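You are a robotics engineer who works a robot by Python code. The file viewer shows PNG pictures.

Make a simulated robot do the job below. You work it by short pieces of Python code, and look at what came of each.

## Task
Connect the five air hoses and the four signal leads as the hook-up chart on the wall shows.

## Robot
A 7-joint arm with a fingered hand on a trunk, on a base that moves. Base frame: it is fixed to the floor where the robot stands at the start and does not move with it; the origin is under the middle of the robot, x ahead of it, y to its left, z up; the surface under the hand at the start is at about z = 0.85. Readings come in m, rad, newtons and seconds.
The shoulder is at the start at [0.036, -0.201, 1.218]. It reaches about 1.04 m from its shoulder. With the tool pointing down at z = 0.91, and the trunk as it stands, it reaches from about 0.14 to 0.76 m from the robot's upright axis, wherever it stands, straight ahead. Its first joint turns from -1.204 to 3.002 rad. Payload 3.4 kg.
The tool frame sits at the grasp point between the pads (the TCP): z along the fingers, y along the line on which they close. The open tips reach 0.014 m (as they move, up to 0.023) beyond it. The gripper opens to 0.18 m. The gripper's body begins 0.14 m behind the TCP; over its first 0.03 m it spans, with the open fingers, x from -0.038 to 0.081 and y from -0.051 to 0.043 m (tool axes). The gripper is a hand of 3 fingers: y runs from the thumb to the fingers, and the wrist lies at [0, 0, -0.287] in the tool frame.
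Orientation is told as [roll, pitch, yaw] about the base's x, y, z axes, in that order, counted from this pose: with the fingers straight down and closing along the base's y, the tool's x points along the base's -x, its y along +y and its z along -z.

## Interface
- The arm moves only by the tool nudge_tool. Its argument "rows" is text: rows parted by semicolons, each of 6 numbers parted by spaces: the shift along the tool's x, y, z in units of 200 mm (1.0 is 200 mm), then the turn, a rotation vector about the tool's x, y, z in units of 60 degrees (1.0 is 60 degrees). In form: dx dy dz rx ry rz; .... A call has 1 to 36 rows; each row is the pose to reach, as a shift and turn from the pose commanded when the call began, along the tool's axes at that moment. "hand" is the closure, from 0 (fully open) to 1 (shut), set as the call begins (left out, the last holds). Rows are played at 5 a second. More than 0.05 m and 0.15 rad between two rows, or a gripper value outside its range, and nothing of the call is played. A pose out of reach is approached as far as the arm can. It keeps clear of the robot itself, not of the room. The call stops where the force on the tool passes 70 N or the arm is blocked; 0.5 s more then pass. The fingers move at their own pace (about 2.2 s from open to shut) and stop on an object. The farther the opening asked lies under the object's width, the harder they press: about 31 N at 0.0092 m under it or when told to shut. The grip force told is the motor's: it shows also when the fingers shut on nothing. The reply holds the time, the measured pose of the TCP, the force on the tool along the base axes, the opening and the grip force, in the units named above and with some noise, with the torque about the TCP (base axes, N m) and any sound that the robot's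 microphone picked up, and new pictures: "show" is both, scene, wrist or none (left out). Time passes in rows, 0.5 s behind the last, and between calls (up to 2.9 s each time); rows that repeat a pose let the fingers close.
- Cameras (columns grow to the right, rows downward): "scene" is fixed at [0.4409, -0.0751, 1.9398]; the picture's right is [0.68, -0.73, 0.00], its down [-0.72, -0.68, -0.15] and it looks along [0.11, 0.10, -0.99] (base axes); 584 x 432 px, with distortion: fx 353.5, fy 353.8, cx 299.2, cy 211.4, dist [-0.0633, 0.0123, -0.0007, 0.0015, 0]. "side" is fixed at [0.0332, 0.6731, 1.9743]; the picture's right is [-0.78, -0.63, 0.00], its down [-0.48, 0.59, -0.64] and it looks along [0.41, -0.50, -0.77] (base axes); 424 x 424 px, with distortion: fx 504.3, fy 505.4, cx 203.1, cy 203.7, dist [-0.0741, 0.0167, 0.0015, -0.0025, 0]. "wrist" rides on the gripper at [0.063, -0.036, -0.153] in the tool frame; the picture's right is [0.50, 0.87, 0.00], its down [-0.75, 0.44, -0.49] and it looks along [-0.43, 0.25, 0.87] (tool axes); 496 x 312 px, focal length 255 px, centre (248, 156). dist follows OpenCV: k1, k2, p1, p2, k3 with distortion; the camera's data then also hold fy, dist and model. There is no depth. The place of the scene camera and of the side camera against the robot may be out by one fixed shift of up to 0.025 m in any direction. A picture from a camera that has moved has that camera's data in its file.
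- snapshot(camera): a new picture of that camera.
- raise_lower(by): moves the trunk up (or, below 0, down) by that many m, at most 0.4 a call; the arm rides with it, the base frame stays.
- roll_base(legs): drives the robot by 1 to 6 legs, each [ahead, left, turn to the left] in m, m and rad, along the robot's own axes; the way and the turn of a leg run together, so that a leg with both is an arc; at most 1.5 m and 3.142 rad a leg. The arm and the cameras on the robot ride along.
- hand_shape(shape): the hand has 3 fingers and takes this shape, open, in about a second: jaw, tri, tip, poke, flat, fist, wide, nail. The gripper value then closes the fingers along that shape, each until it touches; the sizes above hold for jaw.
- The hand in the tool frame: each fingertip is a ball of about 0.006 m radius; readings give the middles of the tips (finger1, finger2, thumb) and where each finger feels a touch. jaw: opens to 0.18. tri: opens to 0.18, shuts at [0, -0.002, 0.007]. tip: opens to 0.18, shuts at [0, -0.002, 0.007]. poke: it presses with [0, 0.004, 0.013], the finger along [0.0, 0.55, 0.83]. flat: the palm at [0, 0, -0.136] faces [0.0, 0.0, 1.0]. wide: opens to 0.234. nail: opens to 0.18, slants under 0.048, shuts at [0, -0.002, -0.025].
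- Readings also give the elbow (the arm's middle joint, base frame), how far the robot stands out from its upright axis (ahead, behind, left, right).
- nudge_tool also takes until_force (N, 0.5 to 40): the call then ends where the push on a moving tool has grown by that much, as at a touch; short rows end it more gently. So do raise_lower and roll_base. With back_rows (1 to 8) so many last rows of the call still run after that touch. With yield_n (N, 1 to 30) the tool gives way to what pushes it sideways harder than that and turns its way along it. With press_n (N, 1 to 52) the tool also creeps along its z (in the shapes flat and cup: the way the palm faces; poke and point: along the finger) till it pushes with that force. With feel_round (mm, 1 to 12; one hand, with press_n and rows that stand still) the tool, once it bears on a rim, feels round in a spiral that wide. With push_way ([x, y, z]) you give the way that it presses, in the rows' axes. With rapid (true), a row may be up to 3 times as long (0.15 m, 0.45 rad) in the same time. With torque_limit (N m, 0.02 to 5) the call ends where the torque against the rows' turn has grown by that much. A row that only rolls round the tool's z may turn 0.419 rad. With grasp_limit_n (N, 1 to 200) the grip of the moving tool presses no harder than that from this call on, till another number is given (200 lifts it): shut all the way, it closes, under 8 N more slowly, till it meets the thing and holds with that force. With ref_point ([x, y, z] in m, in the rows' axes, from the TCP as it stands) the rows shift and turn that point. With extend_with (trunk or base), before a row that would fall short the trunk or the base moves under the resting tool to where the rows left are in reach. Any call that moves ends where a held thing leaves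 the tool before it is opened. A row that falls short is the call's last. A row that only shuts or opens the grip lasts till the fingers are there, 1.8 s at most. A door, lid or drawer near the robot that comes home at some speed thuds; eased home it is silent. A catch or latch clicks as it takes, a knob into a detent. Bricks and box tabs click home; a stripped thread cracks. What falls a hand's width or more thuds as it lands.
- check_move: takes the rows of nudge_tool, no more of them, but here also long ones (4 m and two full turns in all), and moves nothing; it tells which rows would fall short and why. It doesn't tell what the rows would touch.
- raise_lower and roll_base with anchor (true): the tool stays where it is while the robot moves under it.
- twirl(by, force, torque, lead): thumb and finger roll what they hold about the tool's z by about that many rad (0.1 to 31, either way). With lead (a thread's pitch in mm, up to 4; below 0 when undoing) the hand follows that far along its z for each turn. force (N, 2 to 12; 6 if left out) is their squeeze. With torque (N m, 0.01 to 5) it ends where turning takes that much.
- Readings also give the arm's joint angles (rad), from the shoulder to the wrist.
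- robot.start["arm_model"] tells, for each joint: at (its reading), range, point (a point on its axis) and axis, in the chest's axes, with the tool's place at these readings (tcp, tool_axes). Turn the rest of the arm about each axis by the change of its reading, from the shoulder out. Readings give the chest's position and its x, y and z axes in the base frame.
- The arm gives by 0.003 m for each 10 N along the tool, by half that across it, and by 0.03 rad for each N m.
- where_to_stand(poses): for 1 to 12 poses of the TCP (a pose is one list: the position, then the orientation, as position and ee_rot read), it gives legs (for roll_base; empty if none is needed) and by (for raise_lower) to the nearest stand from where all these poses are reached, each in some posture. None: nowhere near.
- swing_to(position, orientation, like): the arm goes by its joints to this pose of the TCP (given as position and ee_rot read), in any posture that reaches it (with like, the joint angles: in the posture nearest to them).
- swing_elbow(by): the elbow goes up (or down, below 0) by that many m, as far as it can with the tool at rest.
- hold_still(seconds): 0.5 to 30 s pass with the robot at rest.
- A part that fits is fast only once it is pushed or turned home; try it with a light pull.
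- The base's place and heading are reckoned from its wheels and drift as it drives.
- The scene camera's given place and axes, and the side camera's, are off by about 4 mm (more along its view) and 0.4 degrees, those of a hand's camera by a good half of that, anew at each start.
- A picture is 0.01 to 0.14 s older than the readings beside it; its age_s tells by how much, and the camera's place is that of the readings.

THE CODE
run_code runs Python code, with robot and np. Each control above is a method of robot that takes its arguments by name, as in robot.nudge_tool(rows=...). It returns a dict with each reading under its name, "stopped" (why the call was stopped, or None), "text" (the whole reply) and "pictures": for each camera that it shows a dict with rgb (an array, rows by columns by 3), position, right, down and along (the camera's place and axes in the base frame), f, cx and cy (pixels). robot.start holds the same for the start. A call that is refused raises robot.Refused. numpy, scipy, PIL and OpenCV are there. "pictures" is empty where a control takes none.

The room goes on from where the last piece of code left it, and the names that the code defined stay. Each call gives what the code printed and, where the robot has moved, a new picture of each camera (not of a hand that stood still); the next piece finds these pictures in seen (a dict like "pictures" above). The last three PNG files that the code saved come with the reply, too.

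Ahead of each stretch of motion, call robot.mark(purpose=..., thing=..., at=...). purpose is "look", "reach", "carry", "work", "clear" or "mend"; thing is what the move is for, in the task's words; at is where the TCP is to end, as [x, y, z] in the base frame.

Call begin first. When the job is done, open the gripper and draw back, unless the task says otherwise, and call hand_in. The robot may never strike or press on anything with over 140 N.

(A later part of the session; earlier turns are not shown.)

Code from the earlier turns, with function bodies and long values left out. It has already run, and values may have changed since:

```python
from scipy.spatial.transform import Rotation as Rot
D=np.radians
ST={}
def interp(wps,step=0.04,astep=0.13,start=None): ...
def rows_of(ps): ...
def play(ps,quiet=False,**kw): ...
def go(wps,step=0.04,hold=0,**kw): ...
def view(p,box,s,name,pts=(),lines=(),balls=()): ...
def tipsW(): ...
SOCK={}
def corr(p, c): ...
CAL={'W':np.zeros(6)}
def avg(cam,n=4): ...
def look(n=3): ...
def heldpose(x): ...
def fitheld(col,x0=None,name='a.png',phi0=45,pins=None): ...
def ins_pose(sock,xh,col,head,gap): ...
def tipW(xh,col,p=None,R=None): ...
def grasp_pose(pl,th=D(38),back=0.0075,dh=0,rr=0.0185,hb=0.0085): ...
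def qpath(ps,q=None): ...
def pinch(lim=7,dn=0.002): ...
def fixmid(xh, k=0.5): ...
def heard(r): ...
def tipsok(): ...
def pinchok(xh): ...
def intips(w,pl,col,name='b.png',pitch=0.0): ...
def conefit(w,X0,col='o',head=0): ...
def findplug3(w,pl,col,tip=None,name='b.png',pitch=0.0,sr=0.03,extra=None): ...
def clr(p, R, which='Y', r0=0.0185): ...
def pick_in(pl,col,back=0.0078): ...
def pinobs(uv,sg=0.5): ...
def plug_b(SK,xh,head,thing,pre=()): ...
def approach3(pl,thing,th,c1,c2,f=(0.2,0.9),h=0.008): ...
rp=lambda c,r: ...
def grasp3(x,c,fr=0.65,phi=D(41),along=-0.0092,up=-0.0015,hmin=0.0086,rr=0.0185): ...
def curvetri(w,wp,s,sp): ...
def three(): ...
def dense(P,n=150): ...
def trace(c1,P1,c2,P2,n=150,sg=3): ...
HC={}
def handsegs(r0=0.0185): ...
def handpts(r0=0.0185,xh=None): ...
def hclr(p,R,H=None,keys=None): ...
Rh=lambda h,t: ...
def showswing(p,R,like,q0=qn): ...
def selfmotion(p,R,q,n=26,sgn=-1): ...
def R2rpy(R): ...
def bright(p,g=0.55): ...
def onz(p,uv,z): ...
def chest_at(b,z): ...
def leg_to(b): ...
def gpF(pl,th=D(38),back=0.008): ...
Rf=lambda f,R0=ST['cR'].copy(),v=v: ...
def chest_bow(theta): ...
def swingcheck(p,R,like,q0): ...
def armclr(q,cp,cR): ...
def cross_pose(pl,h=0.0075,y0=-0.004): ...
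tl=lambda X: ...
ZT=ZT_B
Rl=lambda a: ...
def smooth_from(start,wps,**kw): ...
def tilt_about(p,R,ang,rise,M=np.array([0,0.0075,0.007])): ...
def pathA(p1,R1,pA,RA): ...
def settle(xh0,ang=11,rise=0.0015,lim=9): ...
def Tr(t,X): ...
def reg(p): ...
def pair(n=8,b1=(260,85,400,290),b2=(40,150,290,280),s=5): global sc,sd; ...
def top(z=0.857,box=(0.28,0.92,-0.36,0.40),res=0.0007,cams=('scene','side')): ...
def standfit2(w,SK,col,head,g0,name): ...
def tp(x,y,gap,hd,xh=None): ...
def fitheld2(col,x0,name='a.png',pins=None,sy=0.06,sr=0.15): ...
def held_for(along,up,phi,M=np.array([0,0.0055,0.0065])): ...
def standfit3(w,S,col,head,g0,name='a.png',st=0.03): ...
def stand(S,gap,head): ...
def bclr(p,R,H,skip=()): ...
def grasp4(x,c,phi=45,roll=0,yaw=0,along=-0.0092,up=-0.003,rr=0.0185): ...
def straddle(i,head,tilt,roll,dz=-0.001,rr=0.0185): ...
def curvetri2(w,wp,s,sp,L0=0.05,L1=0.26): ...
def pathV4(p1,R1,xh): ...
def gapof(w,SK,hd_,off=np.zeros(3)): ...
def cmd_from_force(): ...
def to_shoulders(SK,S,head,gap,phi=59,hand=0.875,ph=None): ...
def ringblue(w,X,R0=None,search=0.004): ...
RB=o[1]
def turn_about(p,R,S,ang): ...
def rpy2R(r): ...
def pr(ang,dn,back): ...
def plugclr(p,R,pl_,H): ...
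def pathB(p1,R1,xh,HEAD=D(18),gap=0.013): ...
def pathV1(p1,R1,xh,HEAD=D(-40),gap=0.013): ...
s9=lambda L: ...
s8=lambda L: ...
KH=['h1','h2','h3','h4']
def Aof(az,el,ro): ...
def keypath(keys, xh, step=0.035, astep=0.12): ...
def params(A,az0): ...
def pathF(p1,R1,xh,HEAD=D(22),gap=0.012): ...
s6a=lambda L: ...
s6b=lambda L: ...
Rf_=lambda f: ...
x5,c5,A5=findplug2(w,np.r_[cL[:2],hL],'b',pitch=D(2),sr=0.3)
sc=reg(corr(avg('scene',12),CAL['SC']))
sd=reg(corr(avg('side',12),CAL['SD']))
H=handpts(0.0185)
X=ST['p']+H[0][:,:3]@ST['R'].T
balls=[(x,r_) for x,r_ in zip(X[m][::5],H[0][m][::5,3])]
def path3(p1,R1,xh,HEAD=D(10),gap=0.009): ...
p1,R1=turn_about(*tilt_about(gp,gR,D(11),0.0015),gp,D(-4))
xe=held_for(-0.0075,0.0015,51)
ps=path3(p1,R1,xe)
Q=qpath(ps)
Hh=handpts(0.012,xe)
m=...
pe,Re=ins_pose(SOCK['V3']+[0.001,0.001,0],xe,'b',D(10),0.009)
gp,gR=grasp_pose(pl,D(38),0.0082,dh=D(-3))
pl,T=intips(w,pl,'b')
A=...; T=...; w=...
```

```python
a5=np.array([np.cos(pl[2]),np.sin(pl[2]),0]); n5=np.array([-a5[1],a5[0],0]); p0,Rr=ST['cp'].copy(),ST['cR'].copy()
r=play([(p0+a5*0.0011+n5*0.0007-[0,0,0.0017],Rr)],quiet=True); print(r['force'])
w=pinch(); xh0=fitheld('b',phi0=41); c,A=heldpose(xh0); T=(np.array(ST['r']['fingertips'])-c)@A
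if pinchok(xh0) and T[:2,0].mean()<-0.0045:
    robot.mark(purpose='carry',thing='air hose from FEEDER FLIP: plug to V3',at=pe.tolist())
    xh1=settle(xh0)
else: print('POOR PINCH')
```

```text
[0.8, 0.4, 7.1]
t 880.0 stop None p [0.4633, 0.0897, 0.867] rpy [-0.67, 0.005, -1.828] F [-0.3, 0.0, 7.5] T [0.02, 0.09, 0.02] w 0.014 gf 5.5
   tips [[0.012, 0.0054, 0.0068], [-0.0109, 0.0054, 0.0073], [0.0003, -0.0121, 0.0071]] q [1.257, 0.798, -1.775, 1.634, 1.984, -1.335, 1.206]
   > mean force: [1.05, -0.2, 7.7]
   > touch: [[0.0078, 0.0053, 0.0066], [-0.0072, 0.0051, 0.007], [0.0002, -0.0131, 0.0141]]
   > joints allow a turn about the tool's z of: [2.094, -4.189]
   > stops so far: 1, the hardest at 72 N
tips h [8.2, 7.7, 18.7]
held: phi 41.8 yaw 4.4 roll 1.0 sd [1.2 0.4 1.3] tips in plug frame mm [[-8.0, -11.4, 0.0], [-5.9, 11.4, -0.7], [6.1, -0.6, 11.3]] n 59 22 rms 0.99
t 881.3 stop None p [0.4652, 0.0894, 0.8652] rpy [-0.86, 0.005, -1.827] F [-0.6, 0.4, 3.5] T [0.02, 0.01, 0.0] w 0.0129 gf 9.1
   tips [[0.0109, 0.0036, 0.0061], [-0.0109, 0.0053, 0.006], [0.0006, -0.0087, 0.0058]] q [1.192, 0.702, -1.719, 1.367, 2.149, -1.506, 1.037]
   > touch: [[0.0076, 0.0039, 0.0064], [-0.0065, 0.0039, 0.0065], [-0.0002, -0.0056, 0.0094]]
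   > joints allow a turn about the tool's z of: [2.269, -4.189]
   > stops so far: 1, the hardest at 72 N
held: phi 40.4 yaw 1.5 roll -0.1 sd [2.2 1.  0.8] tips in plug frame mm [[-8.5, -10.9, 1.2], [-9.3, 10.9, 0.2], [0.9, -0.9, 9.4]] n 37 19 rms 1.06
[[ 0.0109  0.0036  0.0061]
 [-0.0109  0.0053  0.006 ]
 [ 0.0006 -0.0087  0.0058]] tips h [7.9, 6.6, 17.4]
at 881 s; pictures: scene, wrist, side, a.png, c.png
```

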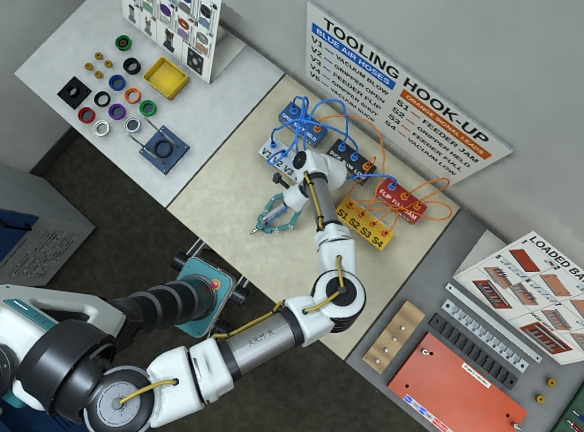

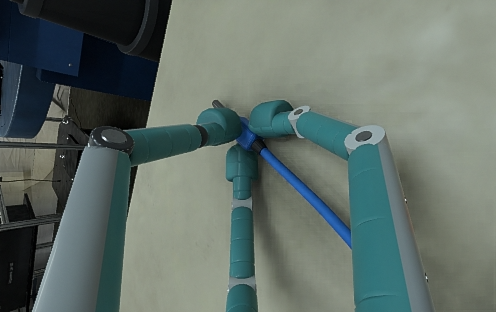

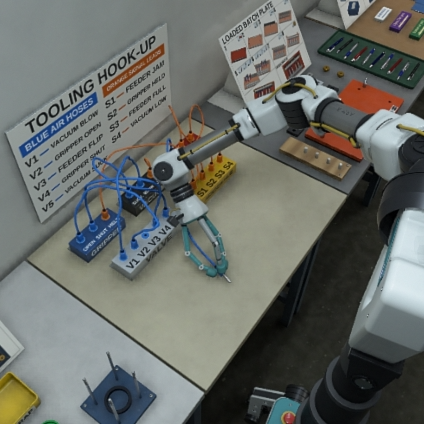

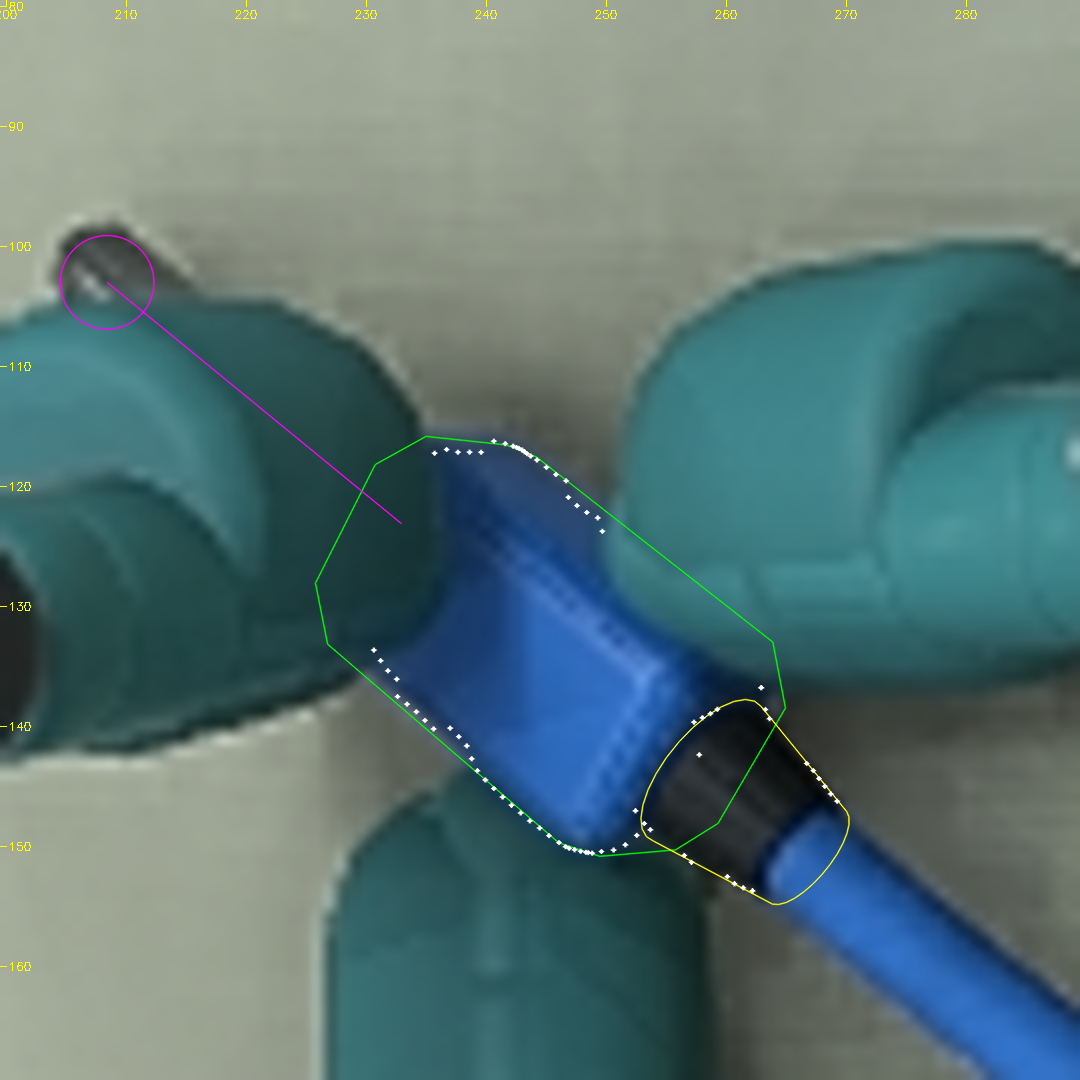

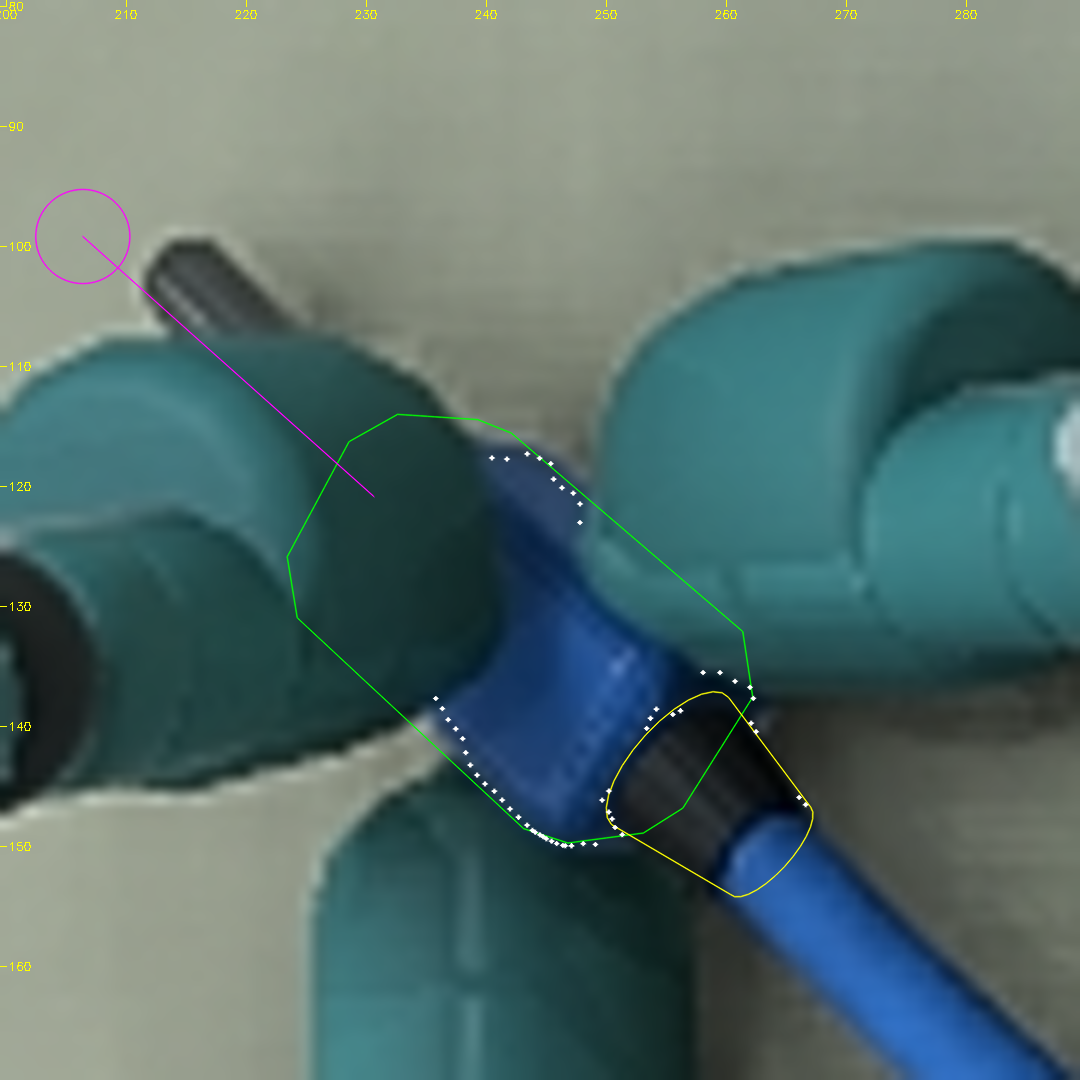

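```python
x0=xh1.copy(); x0[3]=D(49); x0[4]=D(3); xh1=fitheld2('b',x0,pins=pinobs(np.array([215.5,103.1]),0.15),sy=0.06,sr=0.03,name='c.png')
xa=fixmid(xh1); xa[3]=D(51); xa[4]=D(0); xa[5]=0; HEAD=D(10)
p1,R1=ST['p'].copy(),ST['R'].copy(); ps=path3(p1,R1,xa,HEAD,gap=0.0105); ST['cp']=p1-[0,0,0.001]; ST['cR']=R1.copy(); print(len(ps),ps[0][0]-p1,ps[-1][0])
t=robot.check_move(rows=rows_of(ps))['text']; print(t[:100])
if t.startswith('every row'):
    r=play(ps+[ps[-1]],grasp_limit_n=11); w=look(10); xh2=fitheld2('b',xa,name='a.png',sy=0.15)
    view(w,(150,40,350,200),6,'b.png',pts=[SOCK[n] for n in ('V2','V3','V4')])
```

```text
held: phi 51.1 yaw 3.2 roll 2.6 sd [0.3 0.2 2.3] tips [[-8.3, -10.9, 2.4], [-8.2, 10.9, 0.1], [-0.2, -0.6, 11.7]] n 41 19 rms 0.85
23 [ 0.00032323 -0.00051148  0.00863817] [0.66048499 0.14770084 0.95293827]
every row is in reach
fingertips at the last pose, as now bent (base frame): [[0.666, 0.159, 0.951],
t 886.4 stop None p [0.6612, 0.1483, 0.9545] rpy [0.678, 0.0, -1.391] F [0.1, -0.1, -1.2] T [0.03, -0.01, 0.0] w 0.0107 gf 11.5
   tips [[0.0101, 0.0055, 0.0068], [-0.0115, 0.0033, 0.0077], [-0.0003, -0.0045, 0.0057]] q [1.372, 0.841, -2.049, 2.107, 0.347, -1.18, 1.801]
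   > touch: [[0.006, 0.0051, 0.0076], [-0.0082, 0.0041, 0.0066], [0.0001, -0.0019, 0.007]]
   > joints allow a turn about the tool's z of: [2.967, -5.061]
   > stops so far: 1, the hardest at 72 N
held: phi 50.9 yaw -2.4 roll 5.9 sd [1.4 0.6 2.6] tips [[-7.4, -10.9, 2.0], [-6.3, 10.8, 0.9], [-2.4, 0.5, 9.3]] n 52 40 rms 0.27
at 886 s; pictures: scene, wrist, side, c.png, a.png, b.png
```

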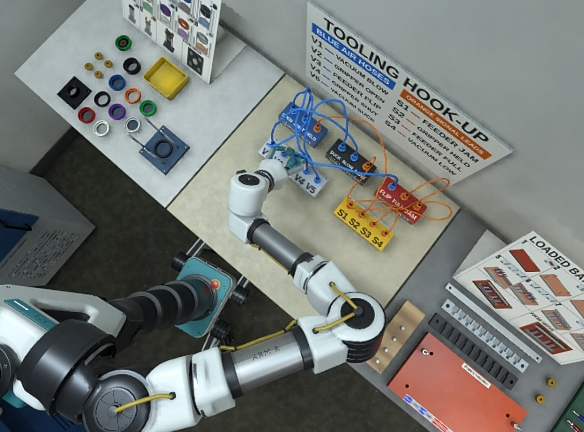

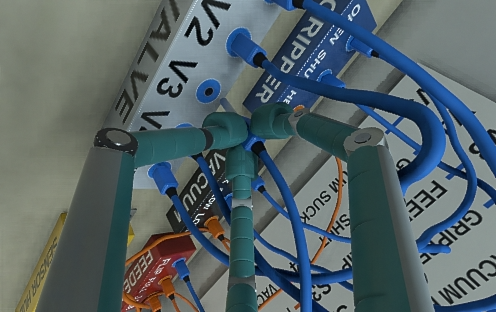

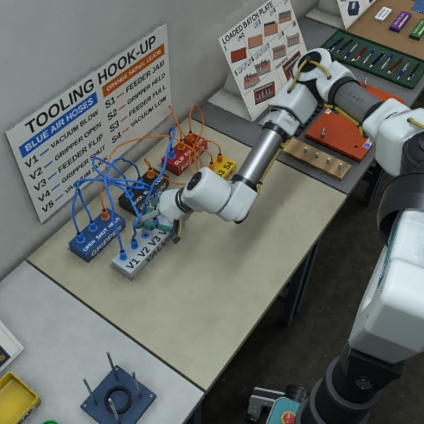

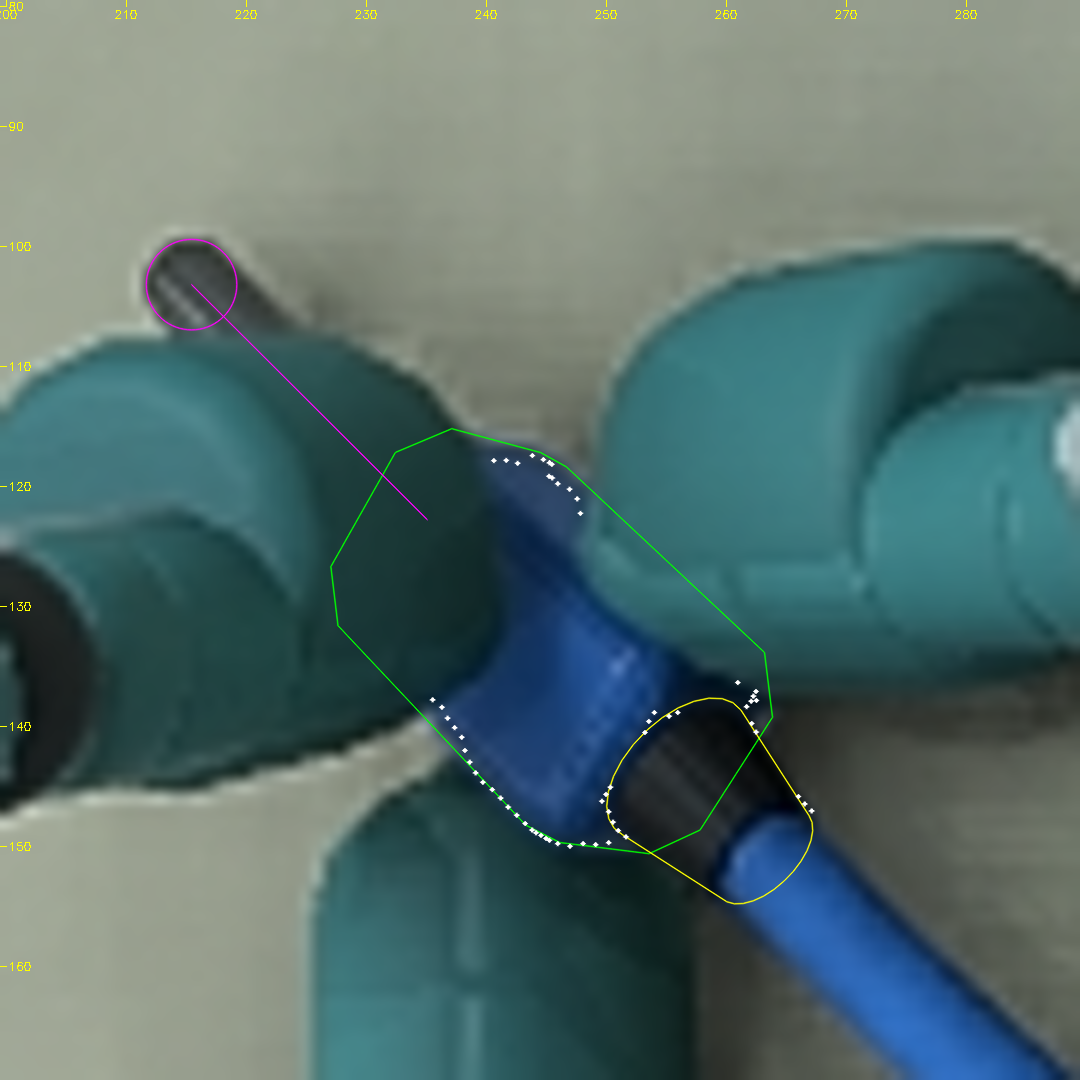

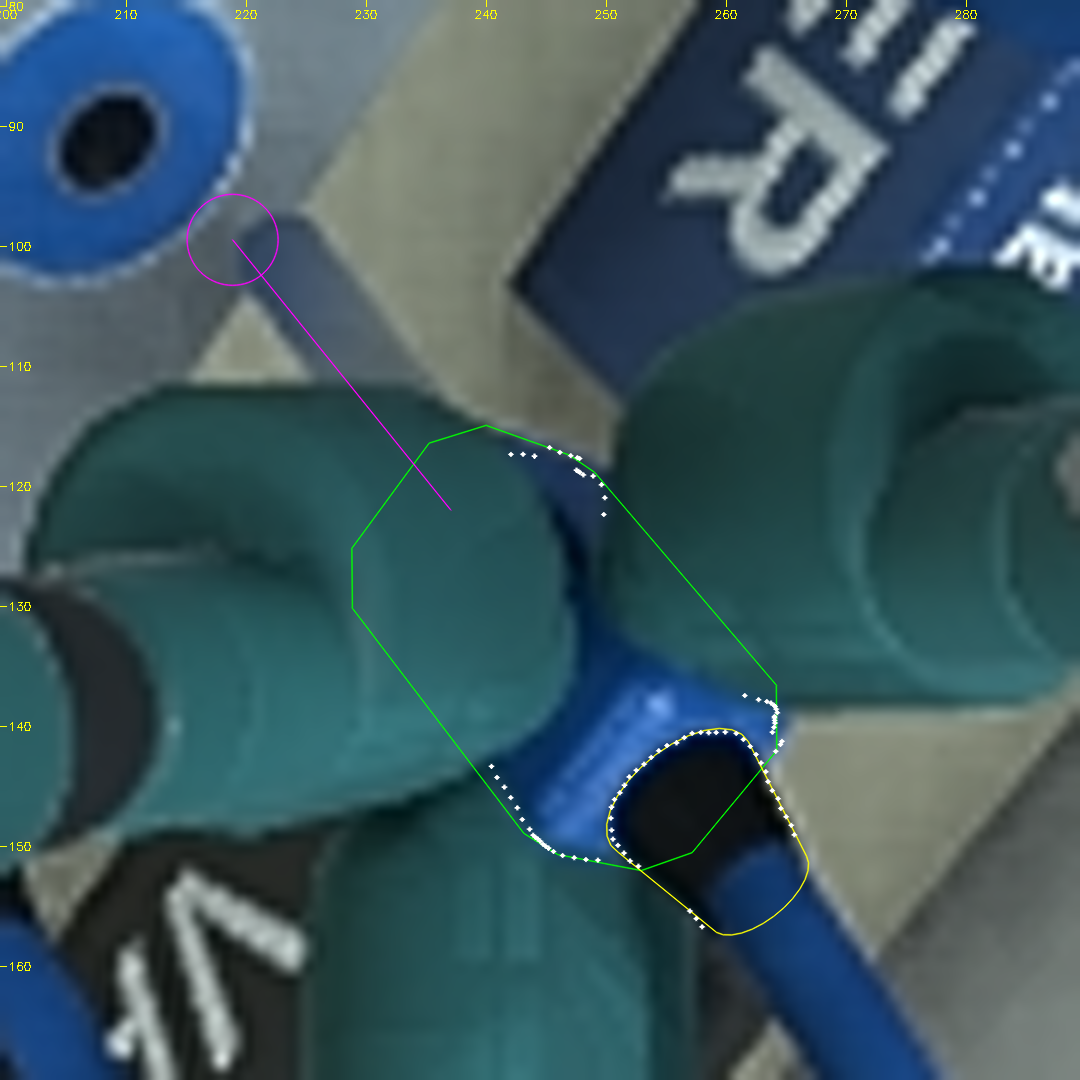

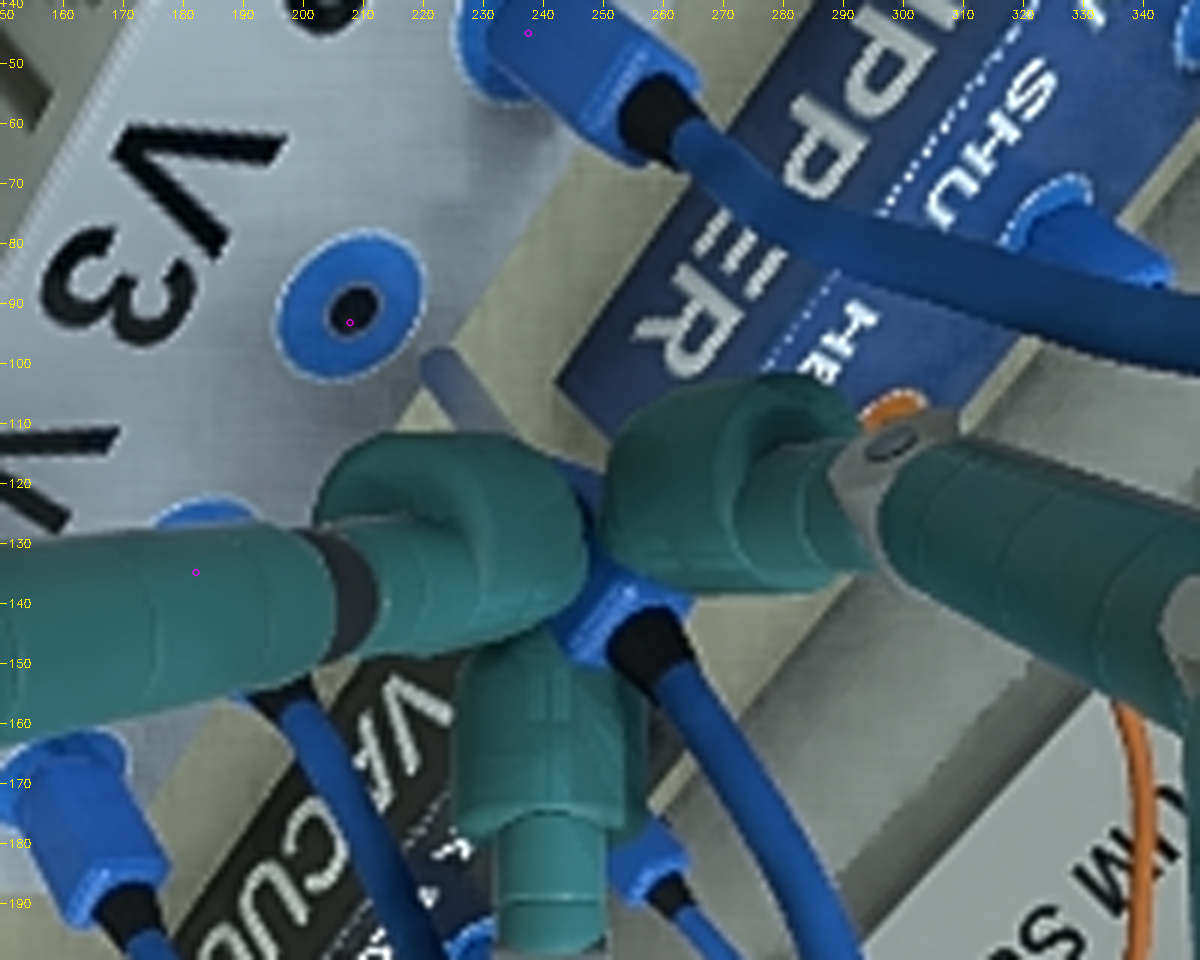

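```python
ob=ringblue(w,SOCK['V3']+[0.001,0.001,0],RB); print((ob[0]-SOCK['V3'])*1e3,ob[2],ringblue(w,ob[0])[1]); S=ob[0].copy()
xx=fitheld2('b',xh2,pins=pinobs(np.array([223.0,101.0]),0.12),sy=0.15,sr=0.1); xf=fixmid(xx)
print('tip now',((tipW(xf,'b')-S)*1e3).round(1),((tipW(xx,'b')-S)*1e3).round(1),'axis',(ST['R']@heldpose(xf)[1][:,0]).round(3),'up',(ST['R']@heldpose(xf)[1][:,2]).round(3))
upv=ST['R']@heldpose(xf)[1][:,2]; HEAD=np.arctan2(-upv[1],-upv[0]); print(np.degrees(HEAD))
for g in (0.004,-0.03):
    p,R=ins_pose(S,xf,'b',HEAD,g); Hh=handpts(0.012,xf); print(p.round(4),np.degrees(Rot.from_matrix(R@ST['R'].T).as_rotvec()).round(1),bclr(p,R,Hh))
```

```text
[-0.98593147  1.7445424   0.        ] 100 0.010735611078991163
held: phi 55.4 yaw -2.1 roll 1.3 sd [0.3 0.2 3.4] tips [[-7.3, -11.0, 1.6], [-6.1, 10.7, 2.4], [-3.0, -0.2, 10.2]] n 49 41 rms 0.32
tip now [ 5.6  2.2 12.9] [ 6.4  2.  12.5] axis [ 0.069  0.05  -0.996] up [-0.985 -0.154 -0.076]
8.911077947235276
[0.6578 0.1492 0.946 ] [-2.8  4.  -0.1] {'V': (2, 'pin')}
[0.6578 0.1492 0.912 ] [-2.8  4.  -0.1] {'V': (-4, 'plug'), 'V2': (0, 'f1b'), 'V4': (5, 'f2b')}
at 886 s; pictures: a.png
```

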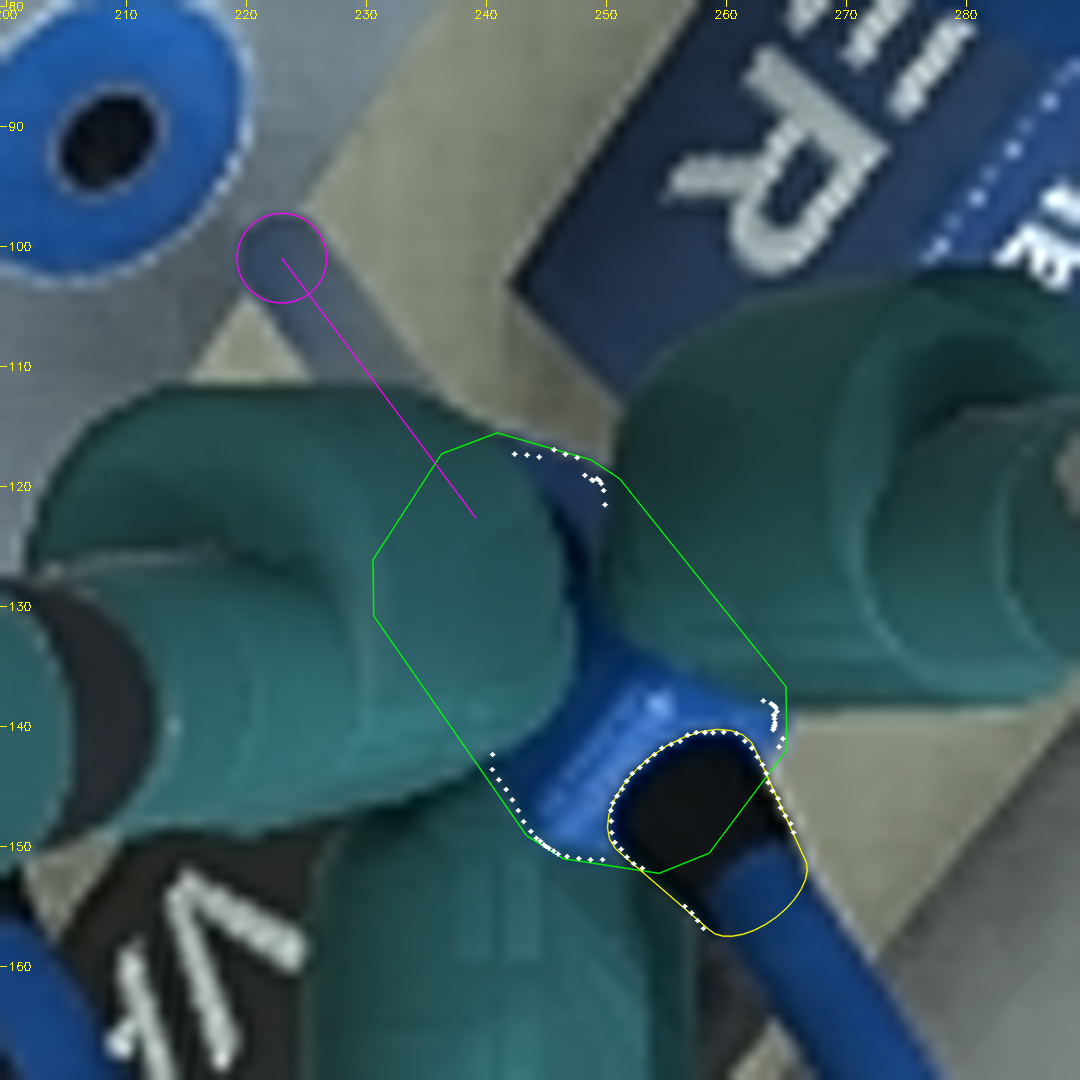

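```python
S=S+[0.0005,-0.0001,-0.0007]; p,R=ins_pose(S,xf,'b',HEAD,0.004)
robot.mark(purpose='carry',thing='air hose from FEEDER FLIP: plug to V3',at=ins_pose(S,xf,'b',HEAD,-0.014)[0].tolist())
r=play(interp([(p,R)],0.005,0.05),grasp_limit_n=11); w=look(10)
ob=ringblue(w,S,RB); print((ob[0]-S)*1e3,ob[2],ringblue(w,ob[0])[1]); S=ob[0].copy()
q=dict(w); q['rgb']=np.clip((w['rgb'].astype(float)-20)*1.8,0,255).astype(np.uint8); view(q,(200,83,245,118),22,'c.png',pts=[S])
```

```text
t 888.2 stop None p [0.6613, 0.1482, 0.9442] rpy [0.602, -0.039, -1.388] F [0.1, -0.4, 0.4] T [0.04, -0.04, 0.01] w 0.0107 gf 11.2
   tips [[0.0101, 0.0055, 0.0068], [-0.0115, 0.0033, 0.0077], [-0.0003, -0.0045, 0.0057]] q [1.421, 0.806, -2.061, 2.084, 0.489, -1.185, 1.744]
   > touch: [[0.0066, 0.0042, 0.0071], [-0.0076, 0.0039, 0.0067], [-0.0008, -0.0019, 0.0065]]
   > joints allow a turn about the tool's z of: [2.967, -5.061]
   > stops so far: 1, the hardest at 72 N
[ 2.19201418 -1.36867903  0.        ] 78 0.010897083367415307
at 888 s; pictures: scene, wrist, side, c.png
```

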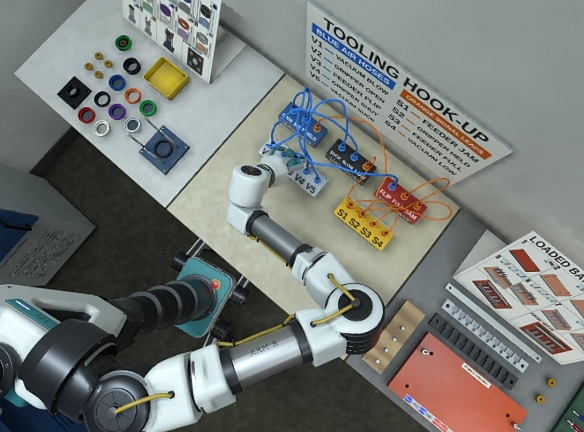

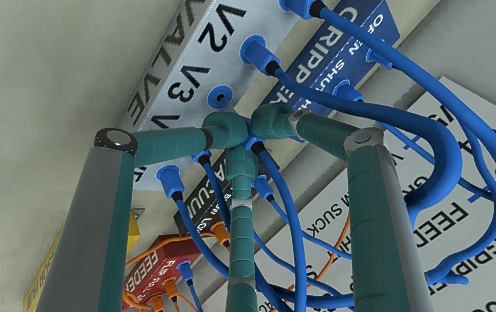

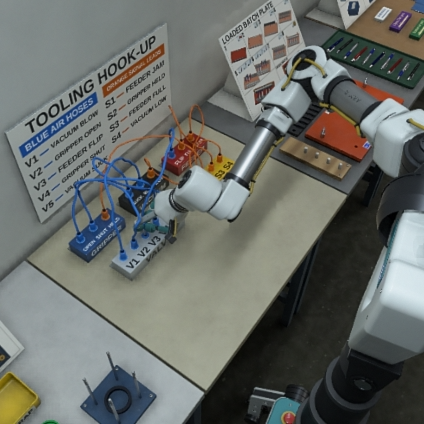

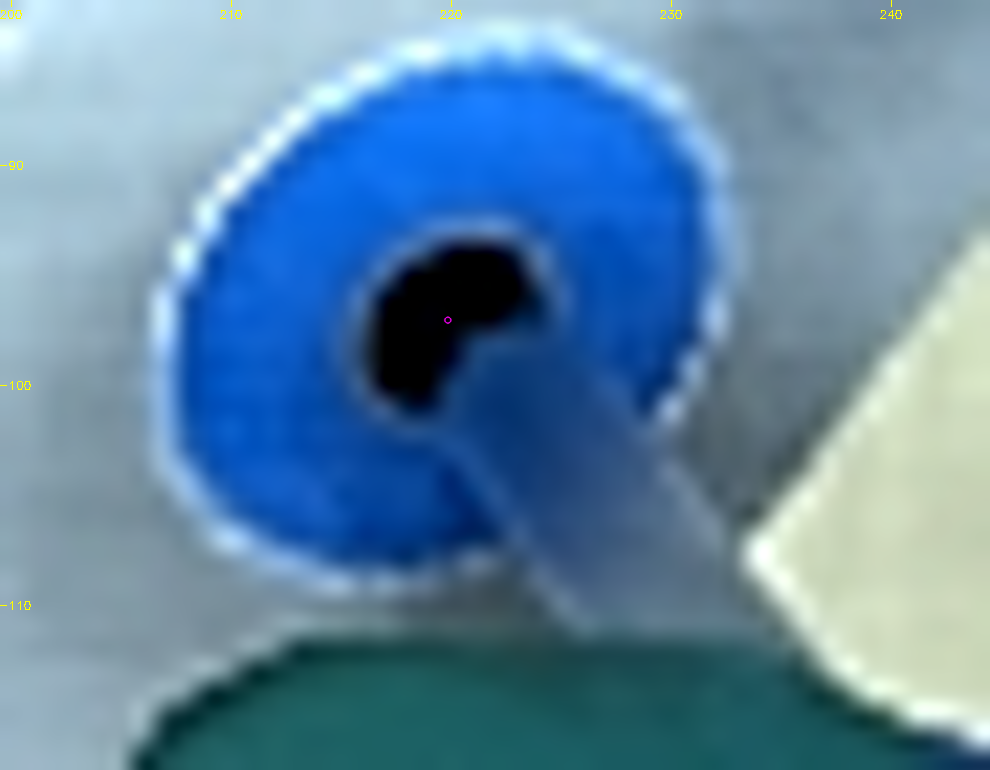

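```python
xx=fitheld2('b',xx,pins=pinobs(np.array([223.4,101.1]),0.12),sy=0.15,sr=0.1); xf=fixmid(xx)
Sr=S+0.5*(RB/0.010897-1)*(S-w['position']); e=(tipW(xf,'b')+tipW(xx,'b'))/2-Sr; print('tip',(e*1e3).round(1),((tipW(xf,'b')-S)*1e3).round(1),(ST['R']@heldpose(xf)[1][:,0]).round(3))
if np.linalg.norm(e[:2])<0.0035:
    p0,R0=ST['cp'].copy(),ST['cR'].copy(); e2=np.r_[-e[:2],0]
    robot.mark(purpose='work',thing='air hose plug into V3',at=(p0+e2-[0,0,0.033]).tolist())
    r=play([(p0+e2-[0,0,dz],R0) for dz in (0.001,0.005,0.009,0.013,0.017,0.021)],until_force=5.5); print(heard(r))
    w=look(8); ob=ringblue(w,S,RB); print(ob and ((ob[0]-S)*1e3,ob[2])); S2=ob[0] if ob and ob[2]>15 else S
    xs,c,A=standfit3(w,S2,'b',HEAD,0.017,name='b.png')
```

```text
held: phi 55.8 yaw -2.2 roll 4.7 sd [0.3 0.2 2.9] tips [[-7.5, -11.0, 2.4], [-6.3, 10.7, 2.0], [-3.2, 0.3, 10.4]] n 50 47 rms 0.31
tip [ 1.2 -0.1  3.5] [0.4 0.2 4.3] [ 0.006  0.001 -1.   ]
t 889.9 stop None p [0.6586, 0.149, 0.9247] rpy [0.605, -0.037, -1.389] F [-1.2, 0.8, 4.1] T [0.03, -0.05, 0.03] w 0.0109 gf 11.4
   tips [[0.0101, 0.0055, 0.0068], [-0.0115, 0.0033, 0.0077], [0.0002, -0.004, 0.0038]] q [1.379, 0.796, -2.065, 2.054, 0.445, -1.169, 1.761]
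   > touch: [[0.0049, 0.0048, 0.0072], [-0.008, 0.004, 0.0067], [-0.0005, -0.0005, 0.007]]
   > joints allow a turn about the tool's z of: [2.967, -5.061]
   > stops so far: 1, the hardest at 72 N
[]
(array([0.09492455, 1.01698439, 0.        ]), 28)
gap mm 13.8 head/tilt [8.4 1.7 1.1] rms 0.49 tips [[-7.7, -11.9, 3.6], [-7.2, 9.8, 4.1], [-5.4, -1.5, 12.7]]
at 890 s; pictures: scene, wrist, side, a.png, b.png
```

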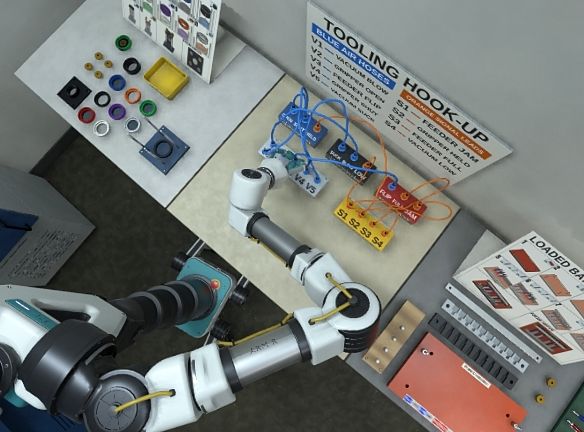

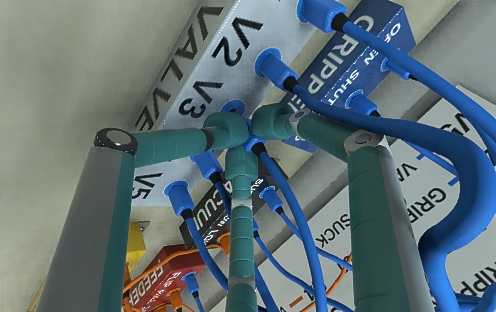

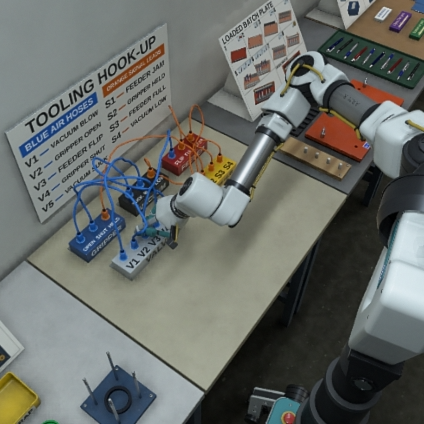

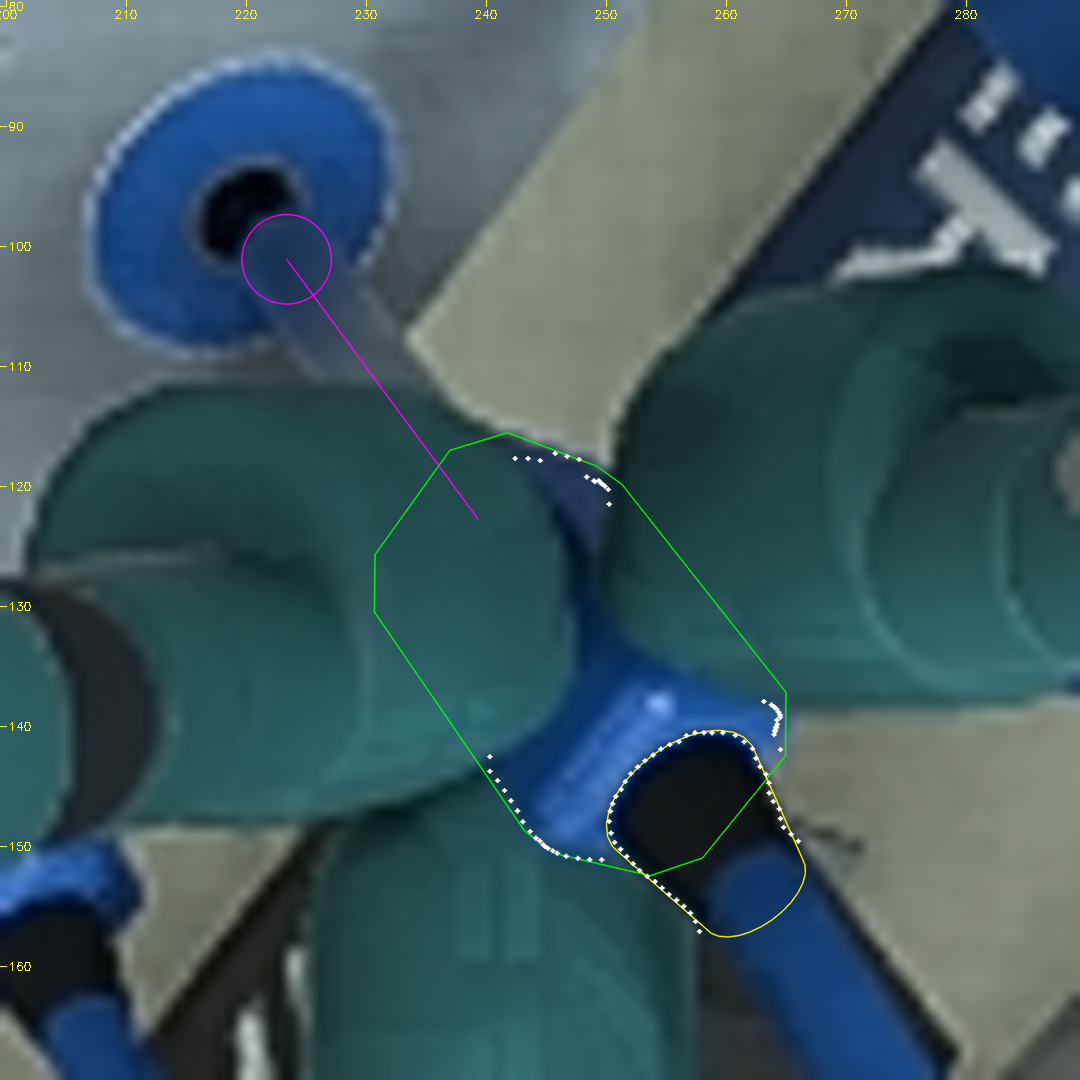

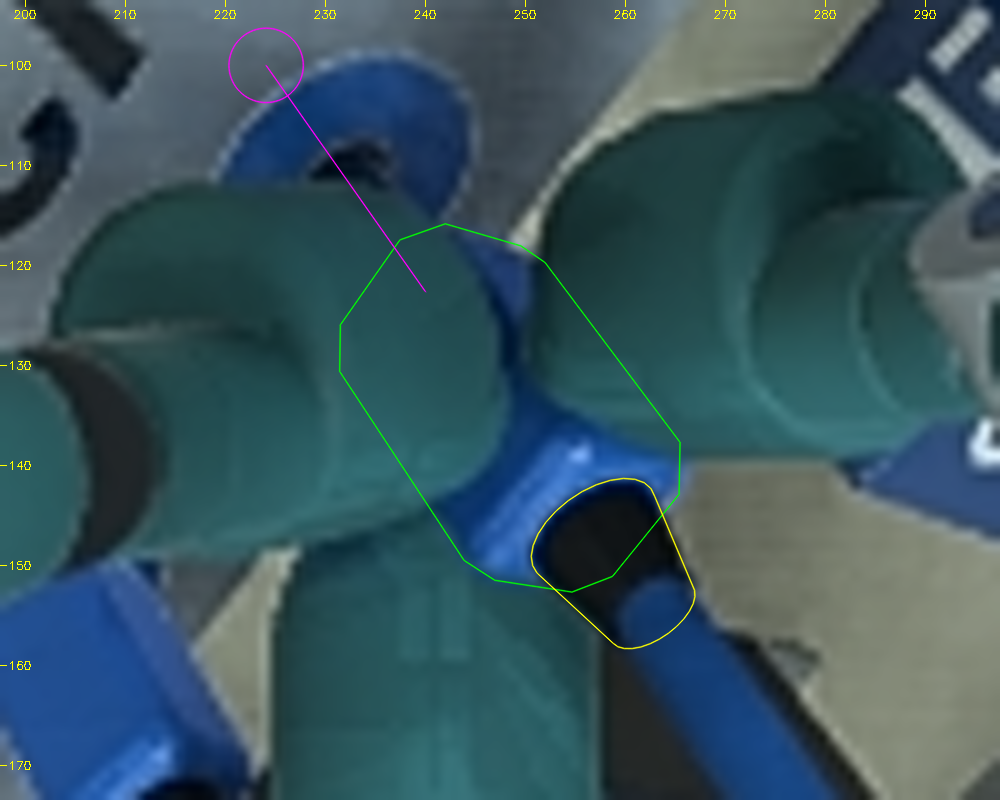

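```python
cmd_from_force(); pc=ST['cp'].copy(); Rr=ST['cR'].copy(); upz=np.array([0,0,max(0,ST['r']['force'][2])*0.0005])
XS=held_for(-0.0245,-0.0005,59,M=np.array([0,0.0043,0.007])); HEAD=D(9); p,R=ins_pose(S2,XS,'b',HEAD,0.0138-0.030); print(p)
robot.mark(purpose='work',thing='air hose plug: press home in V3',at=(p-[0,0,0.018]).tolist())
r=play([(pc+upz*0.7,Rr),(pc+upz+[0,0,0.003],Rr)]+interp([(p,R)],0.008,0.06,start=(pc+upz+[0,0,0.003],Rr))+[(p,R)],hand=0.88,grasp_limit_n=10)
w=look(10); ob=ringblue(w,S2,RB); print(ob and ((ob[0]-S2)*1e3,ob[2])); S3=ob[0] if ob and ob[2]>15 else S2
xs,c,A=standfit3(w,S3,'b',HEAD,0.0138,st=0.01); M=np.mean(tipsW()[:2],0)-c; hd=np.array([np.cos(HEAD),np.sin(HEAD),0])
print('tips mid: above rear %.1f  ahead %.1f  left %.1f'%((M[2]-0.013)*1e3,M@hd*1e3,M@ST['R'][:,0]*1e3))
```

```text
[0.66292744 0.14862124 0.94367507]
t 891.6 stop None p [0.6621, 0.1474, 0.9437] rpy [0.541, -0.001, -1.416] F [0.3, -1.0, -0.4] T [-0.02, -0.03, -0.01] w 0.0217 gf 0.0
   tips [[0.0159, 0.0096, 0.0066], [-0.0153, 0.0092, 0.0066], [-0.0002, -0.017, 0.0067]] q [1.435, 0.81, -2.04, 2.065, 0.586, -1.15, 1.726]
   > joints allow a turn about the tool's z of: [2.967, -5.061]
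   > stops so far: 1, the hardest at 72 N
(array([0.31055899, 0.41017853, 0.        ]), 50)
gap mm 11.9 head/tilt [5.1 2.8 1.8] rms 0.71 tips [[-30.2, -18.7, -1.2], [-31.6, 12.4, -2.9], [-16.7, -0.5, 20.1]]
tips mid: above rear 18.0  ahead 3.0  left 1.4
at 892 s; pictures: scene, wrist, side, a.png
```

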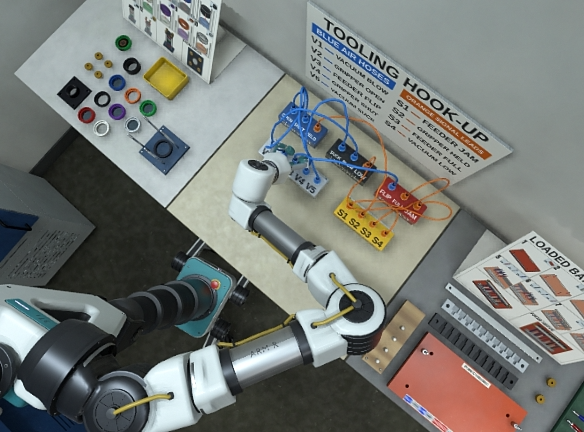

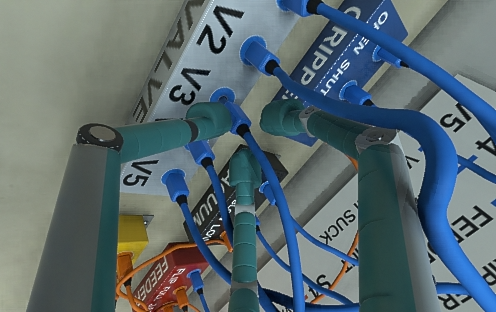

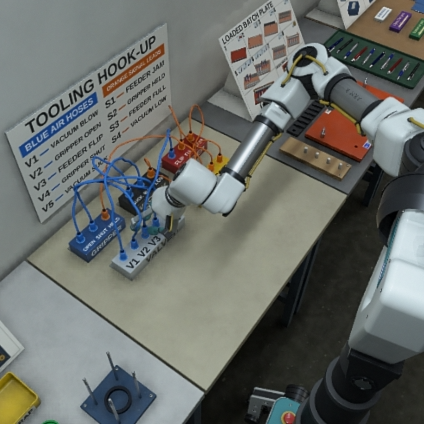

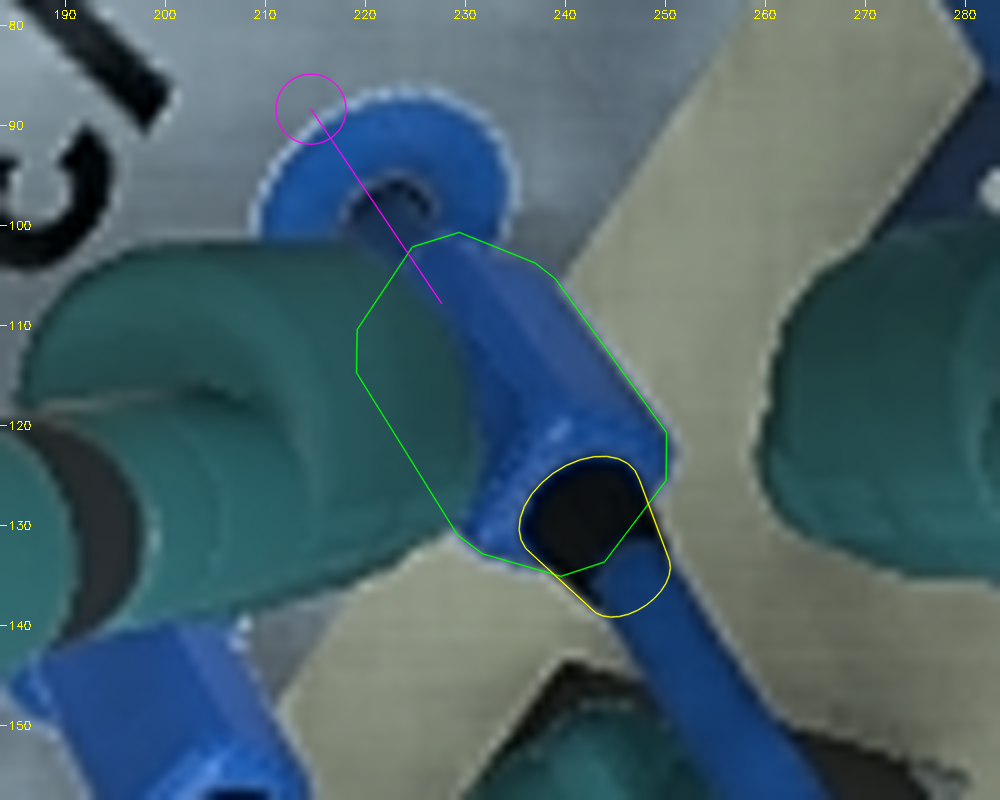

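```python
p0,Rr=ST['cp'].copy(),ST['cR'].copy(); p1=p0+hd*0.0002-Rr[:,0]*0.0008-[0,0,0.003]; print(p0)
r=play([(p1,Rr)]*2,hand=0.968,grasp_limit_n=10)
r=go([(p1-[0,0,0.005],Rr,0.005),(p1-hd*0.002-[0,0,0.013],Rr,0.0035),(p1-hd*0.004-[0,0,p1[2]-0.9148],Rr,0.0035)],until_force=21); print(heard(r)); pc=ST['cp'].copy()
w=look(8); pu=ST['p'].copy(); view(w,(150,0,496,312),3,'c.png')
sc=reg(corr(avg('scene',16),CAL['SC'])); sd=reg(corr(avg('side',16),CAL['SD'])); ST['scene'],ST['side']=sc,sd
view(sc,(245,80,365,200),9,'a.png'); view(sd,(65,140,205,275),8,'b.png')
```

```text
[0.66216811 0.14861242 0.9451806 ]
t 892.7 stop None p [0.6622, 0.147, 0.9403] rpy [0.541, -0.001, -1.416] F [-1.3, -0.4, 0.2] T [-0.02, 0.03, 0.04] w 0.0086 gf 5.4
   tips [[0.0081, 0.0052, 0.0077], [-0.0077, 0.0036, 0.0072], [-0.0002, -0.0082, 0.0056]] q [1.428, 0.806, -2.04, 2.058, 0.583, -1.145, 1.726]
   > touch: [[0.0037, 0.0042, 0.0068], [-0.0026, 0.0039, 0.0073], [0.0005, -0.0061, 0.0091]]
   > joints allow a turn about the tool's z of: [2.967, -5.061]
   > stops so far: 1, the hardest at 72 N
t 895.0 stop None p [0.659, 0.1475, 0.9245] rpy [0.554, 0.001, -1.418] F [-7.5, -2.9, 18.4] T [0.01, -0.06, -0.03] w 0.0085 gf 5.5
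   tips [[0.0087, 0.0057, 0.0071], [-0.008, 0.0061, 0.0064], [0.0006, -0.0022, 0.0036]] q [1.382, 0.798, -2.04, 2.03, 0.531, -1.131, 1.744]
   > touch: [[0.0048, 0.0055, 0.0084], [-0.0049, 0.0072, 0.011], [-0.0013, -0.0031, 0.0089]]
   > joints allow a turn about the tool's z of: [2.967, -5.061]
   > heard: snap
   > stops so far: 1, the hardest at 72 N
['heard: snap']
at 895 s; pictures: scene, wrist, side, c.png, a.png, b.png
```

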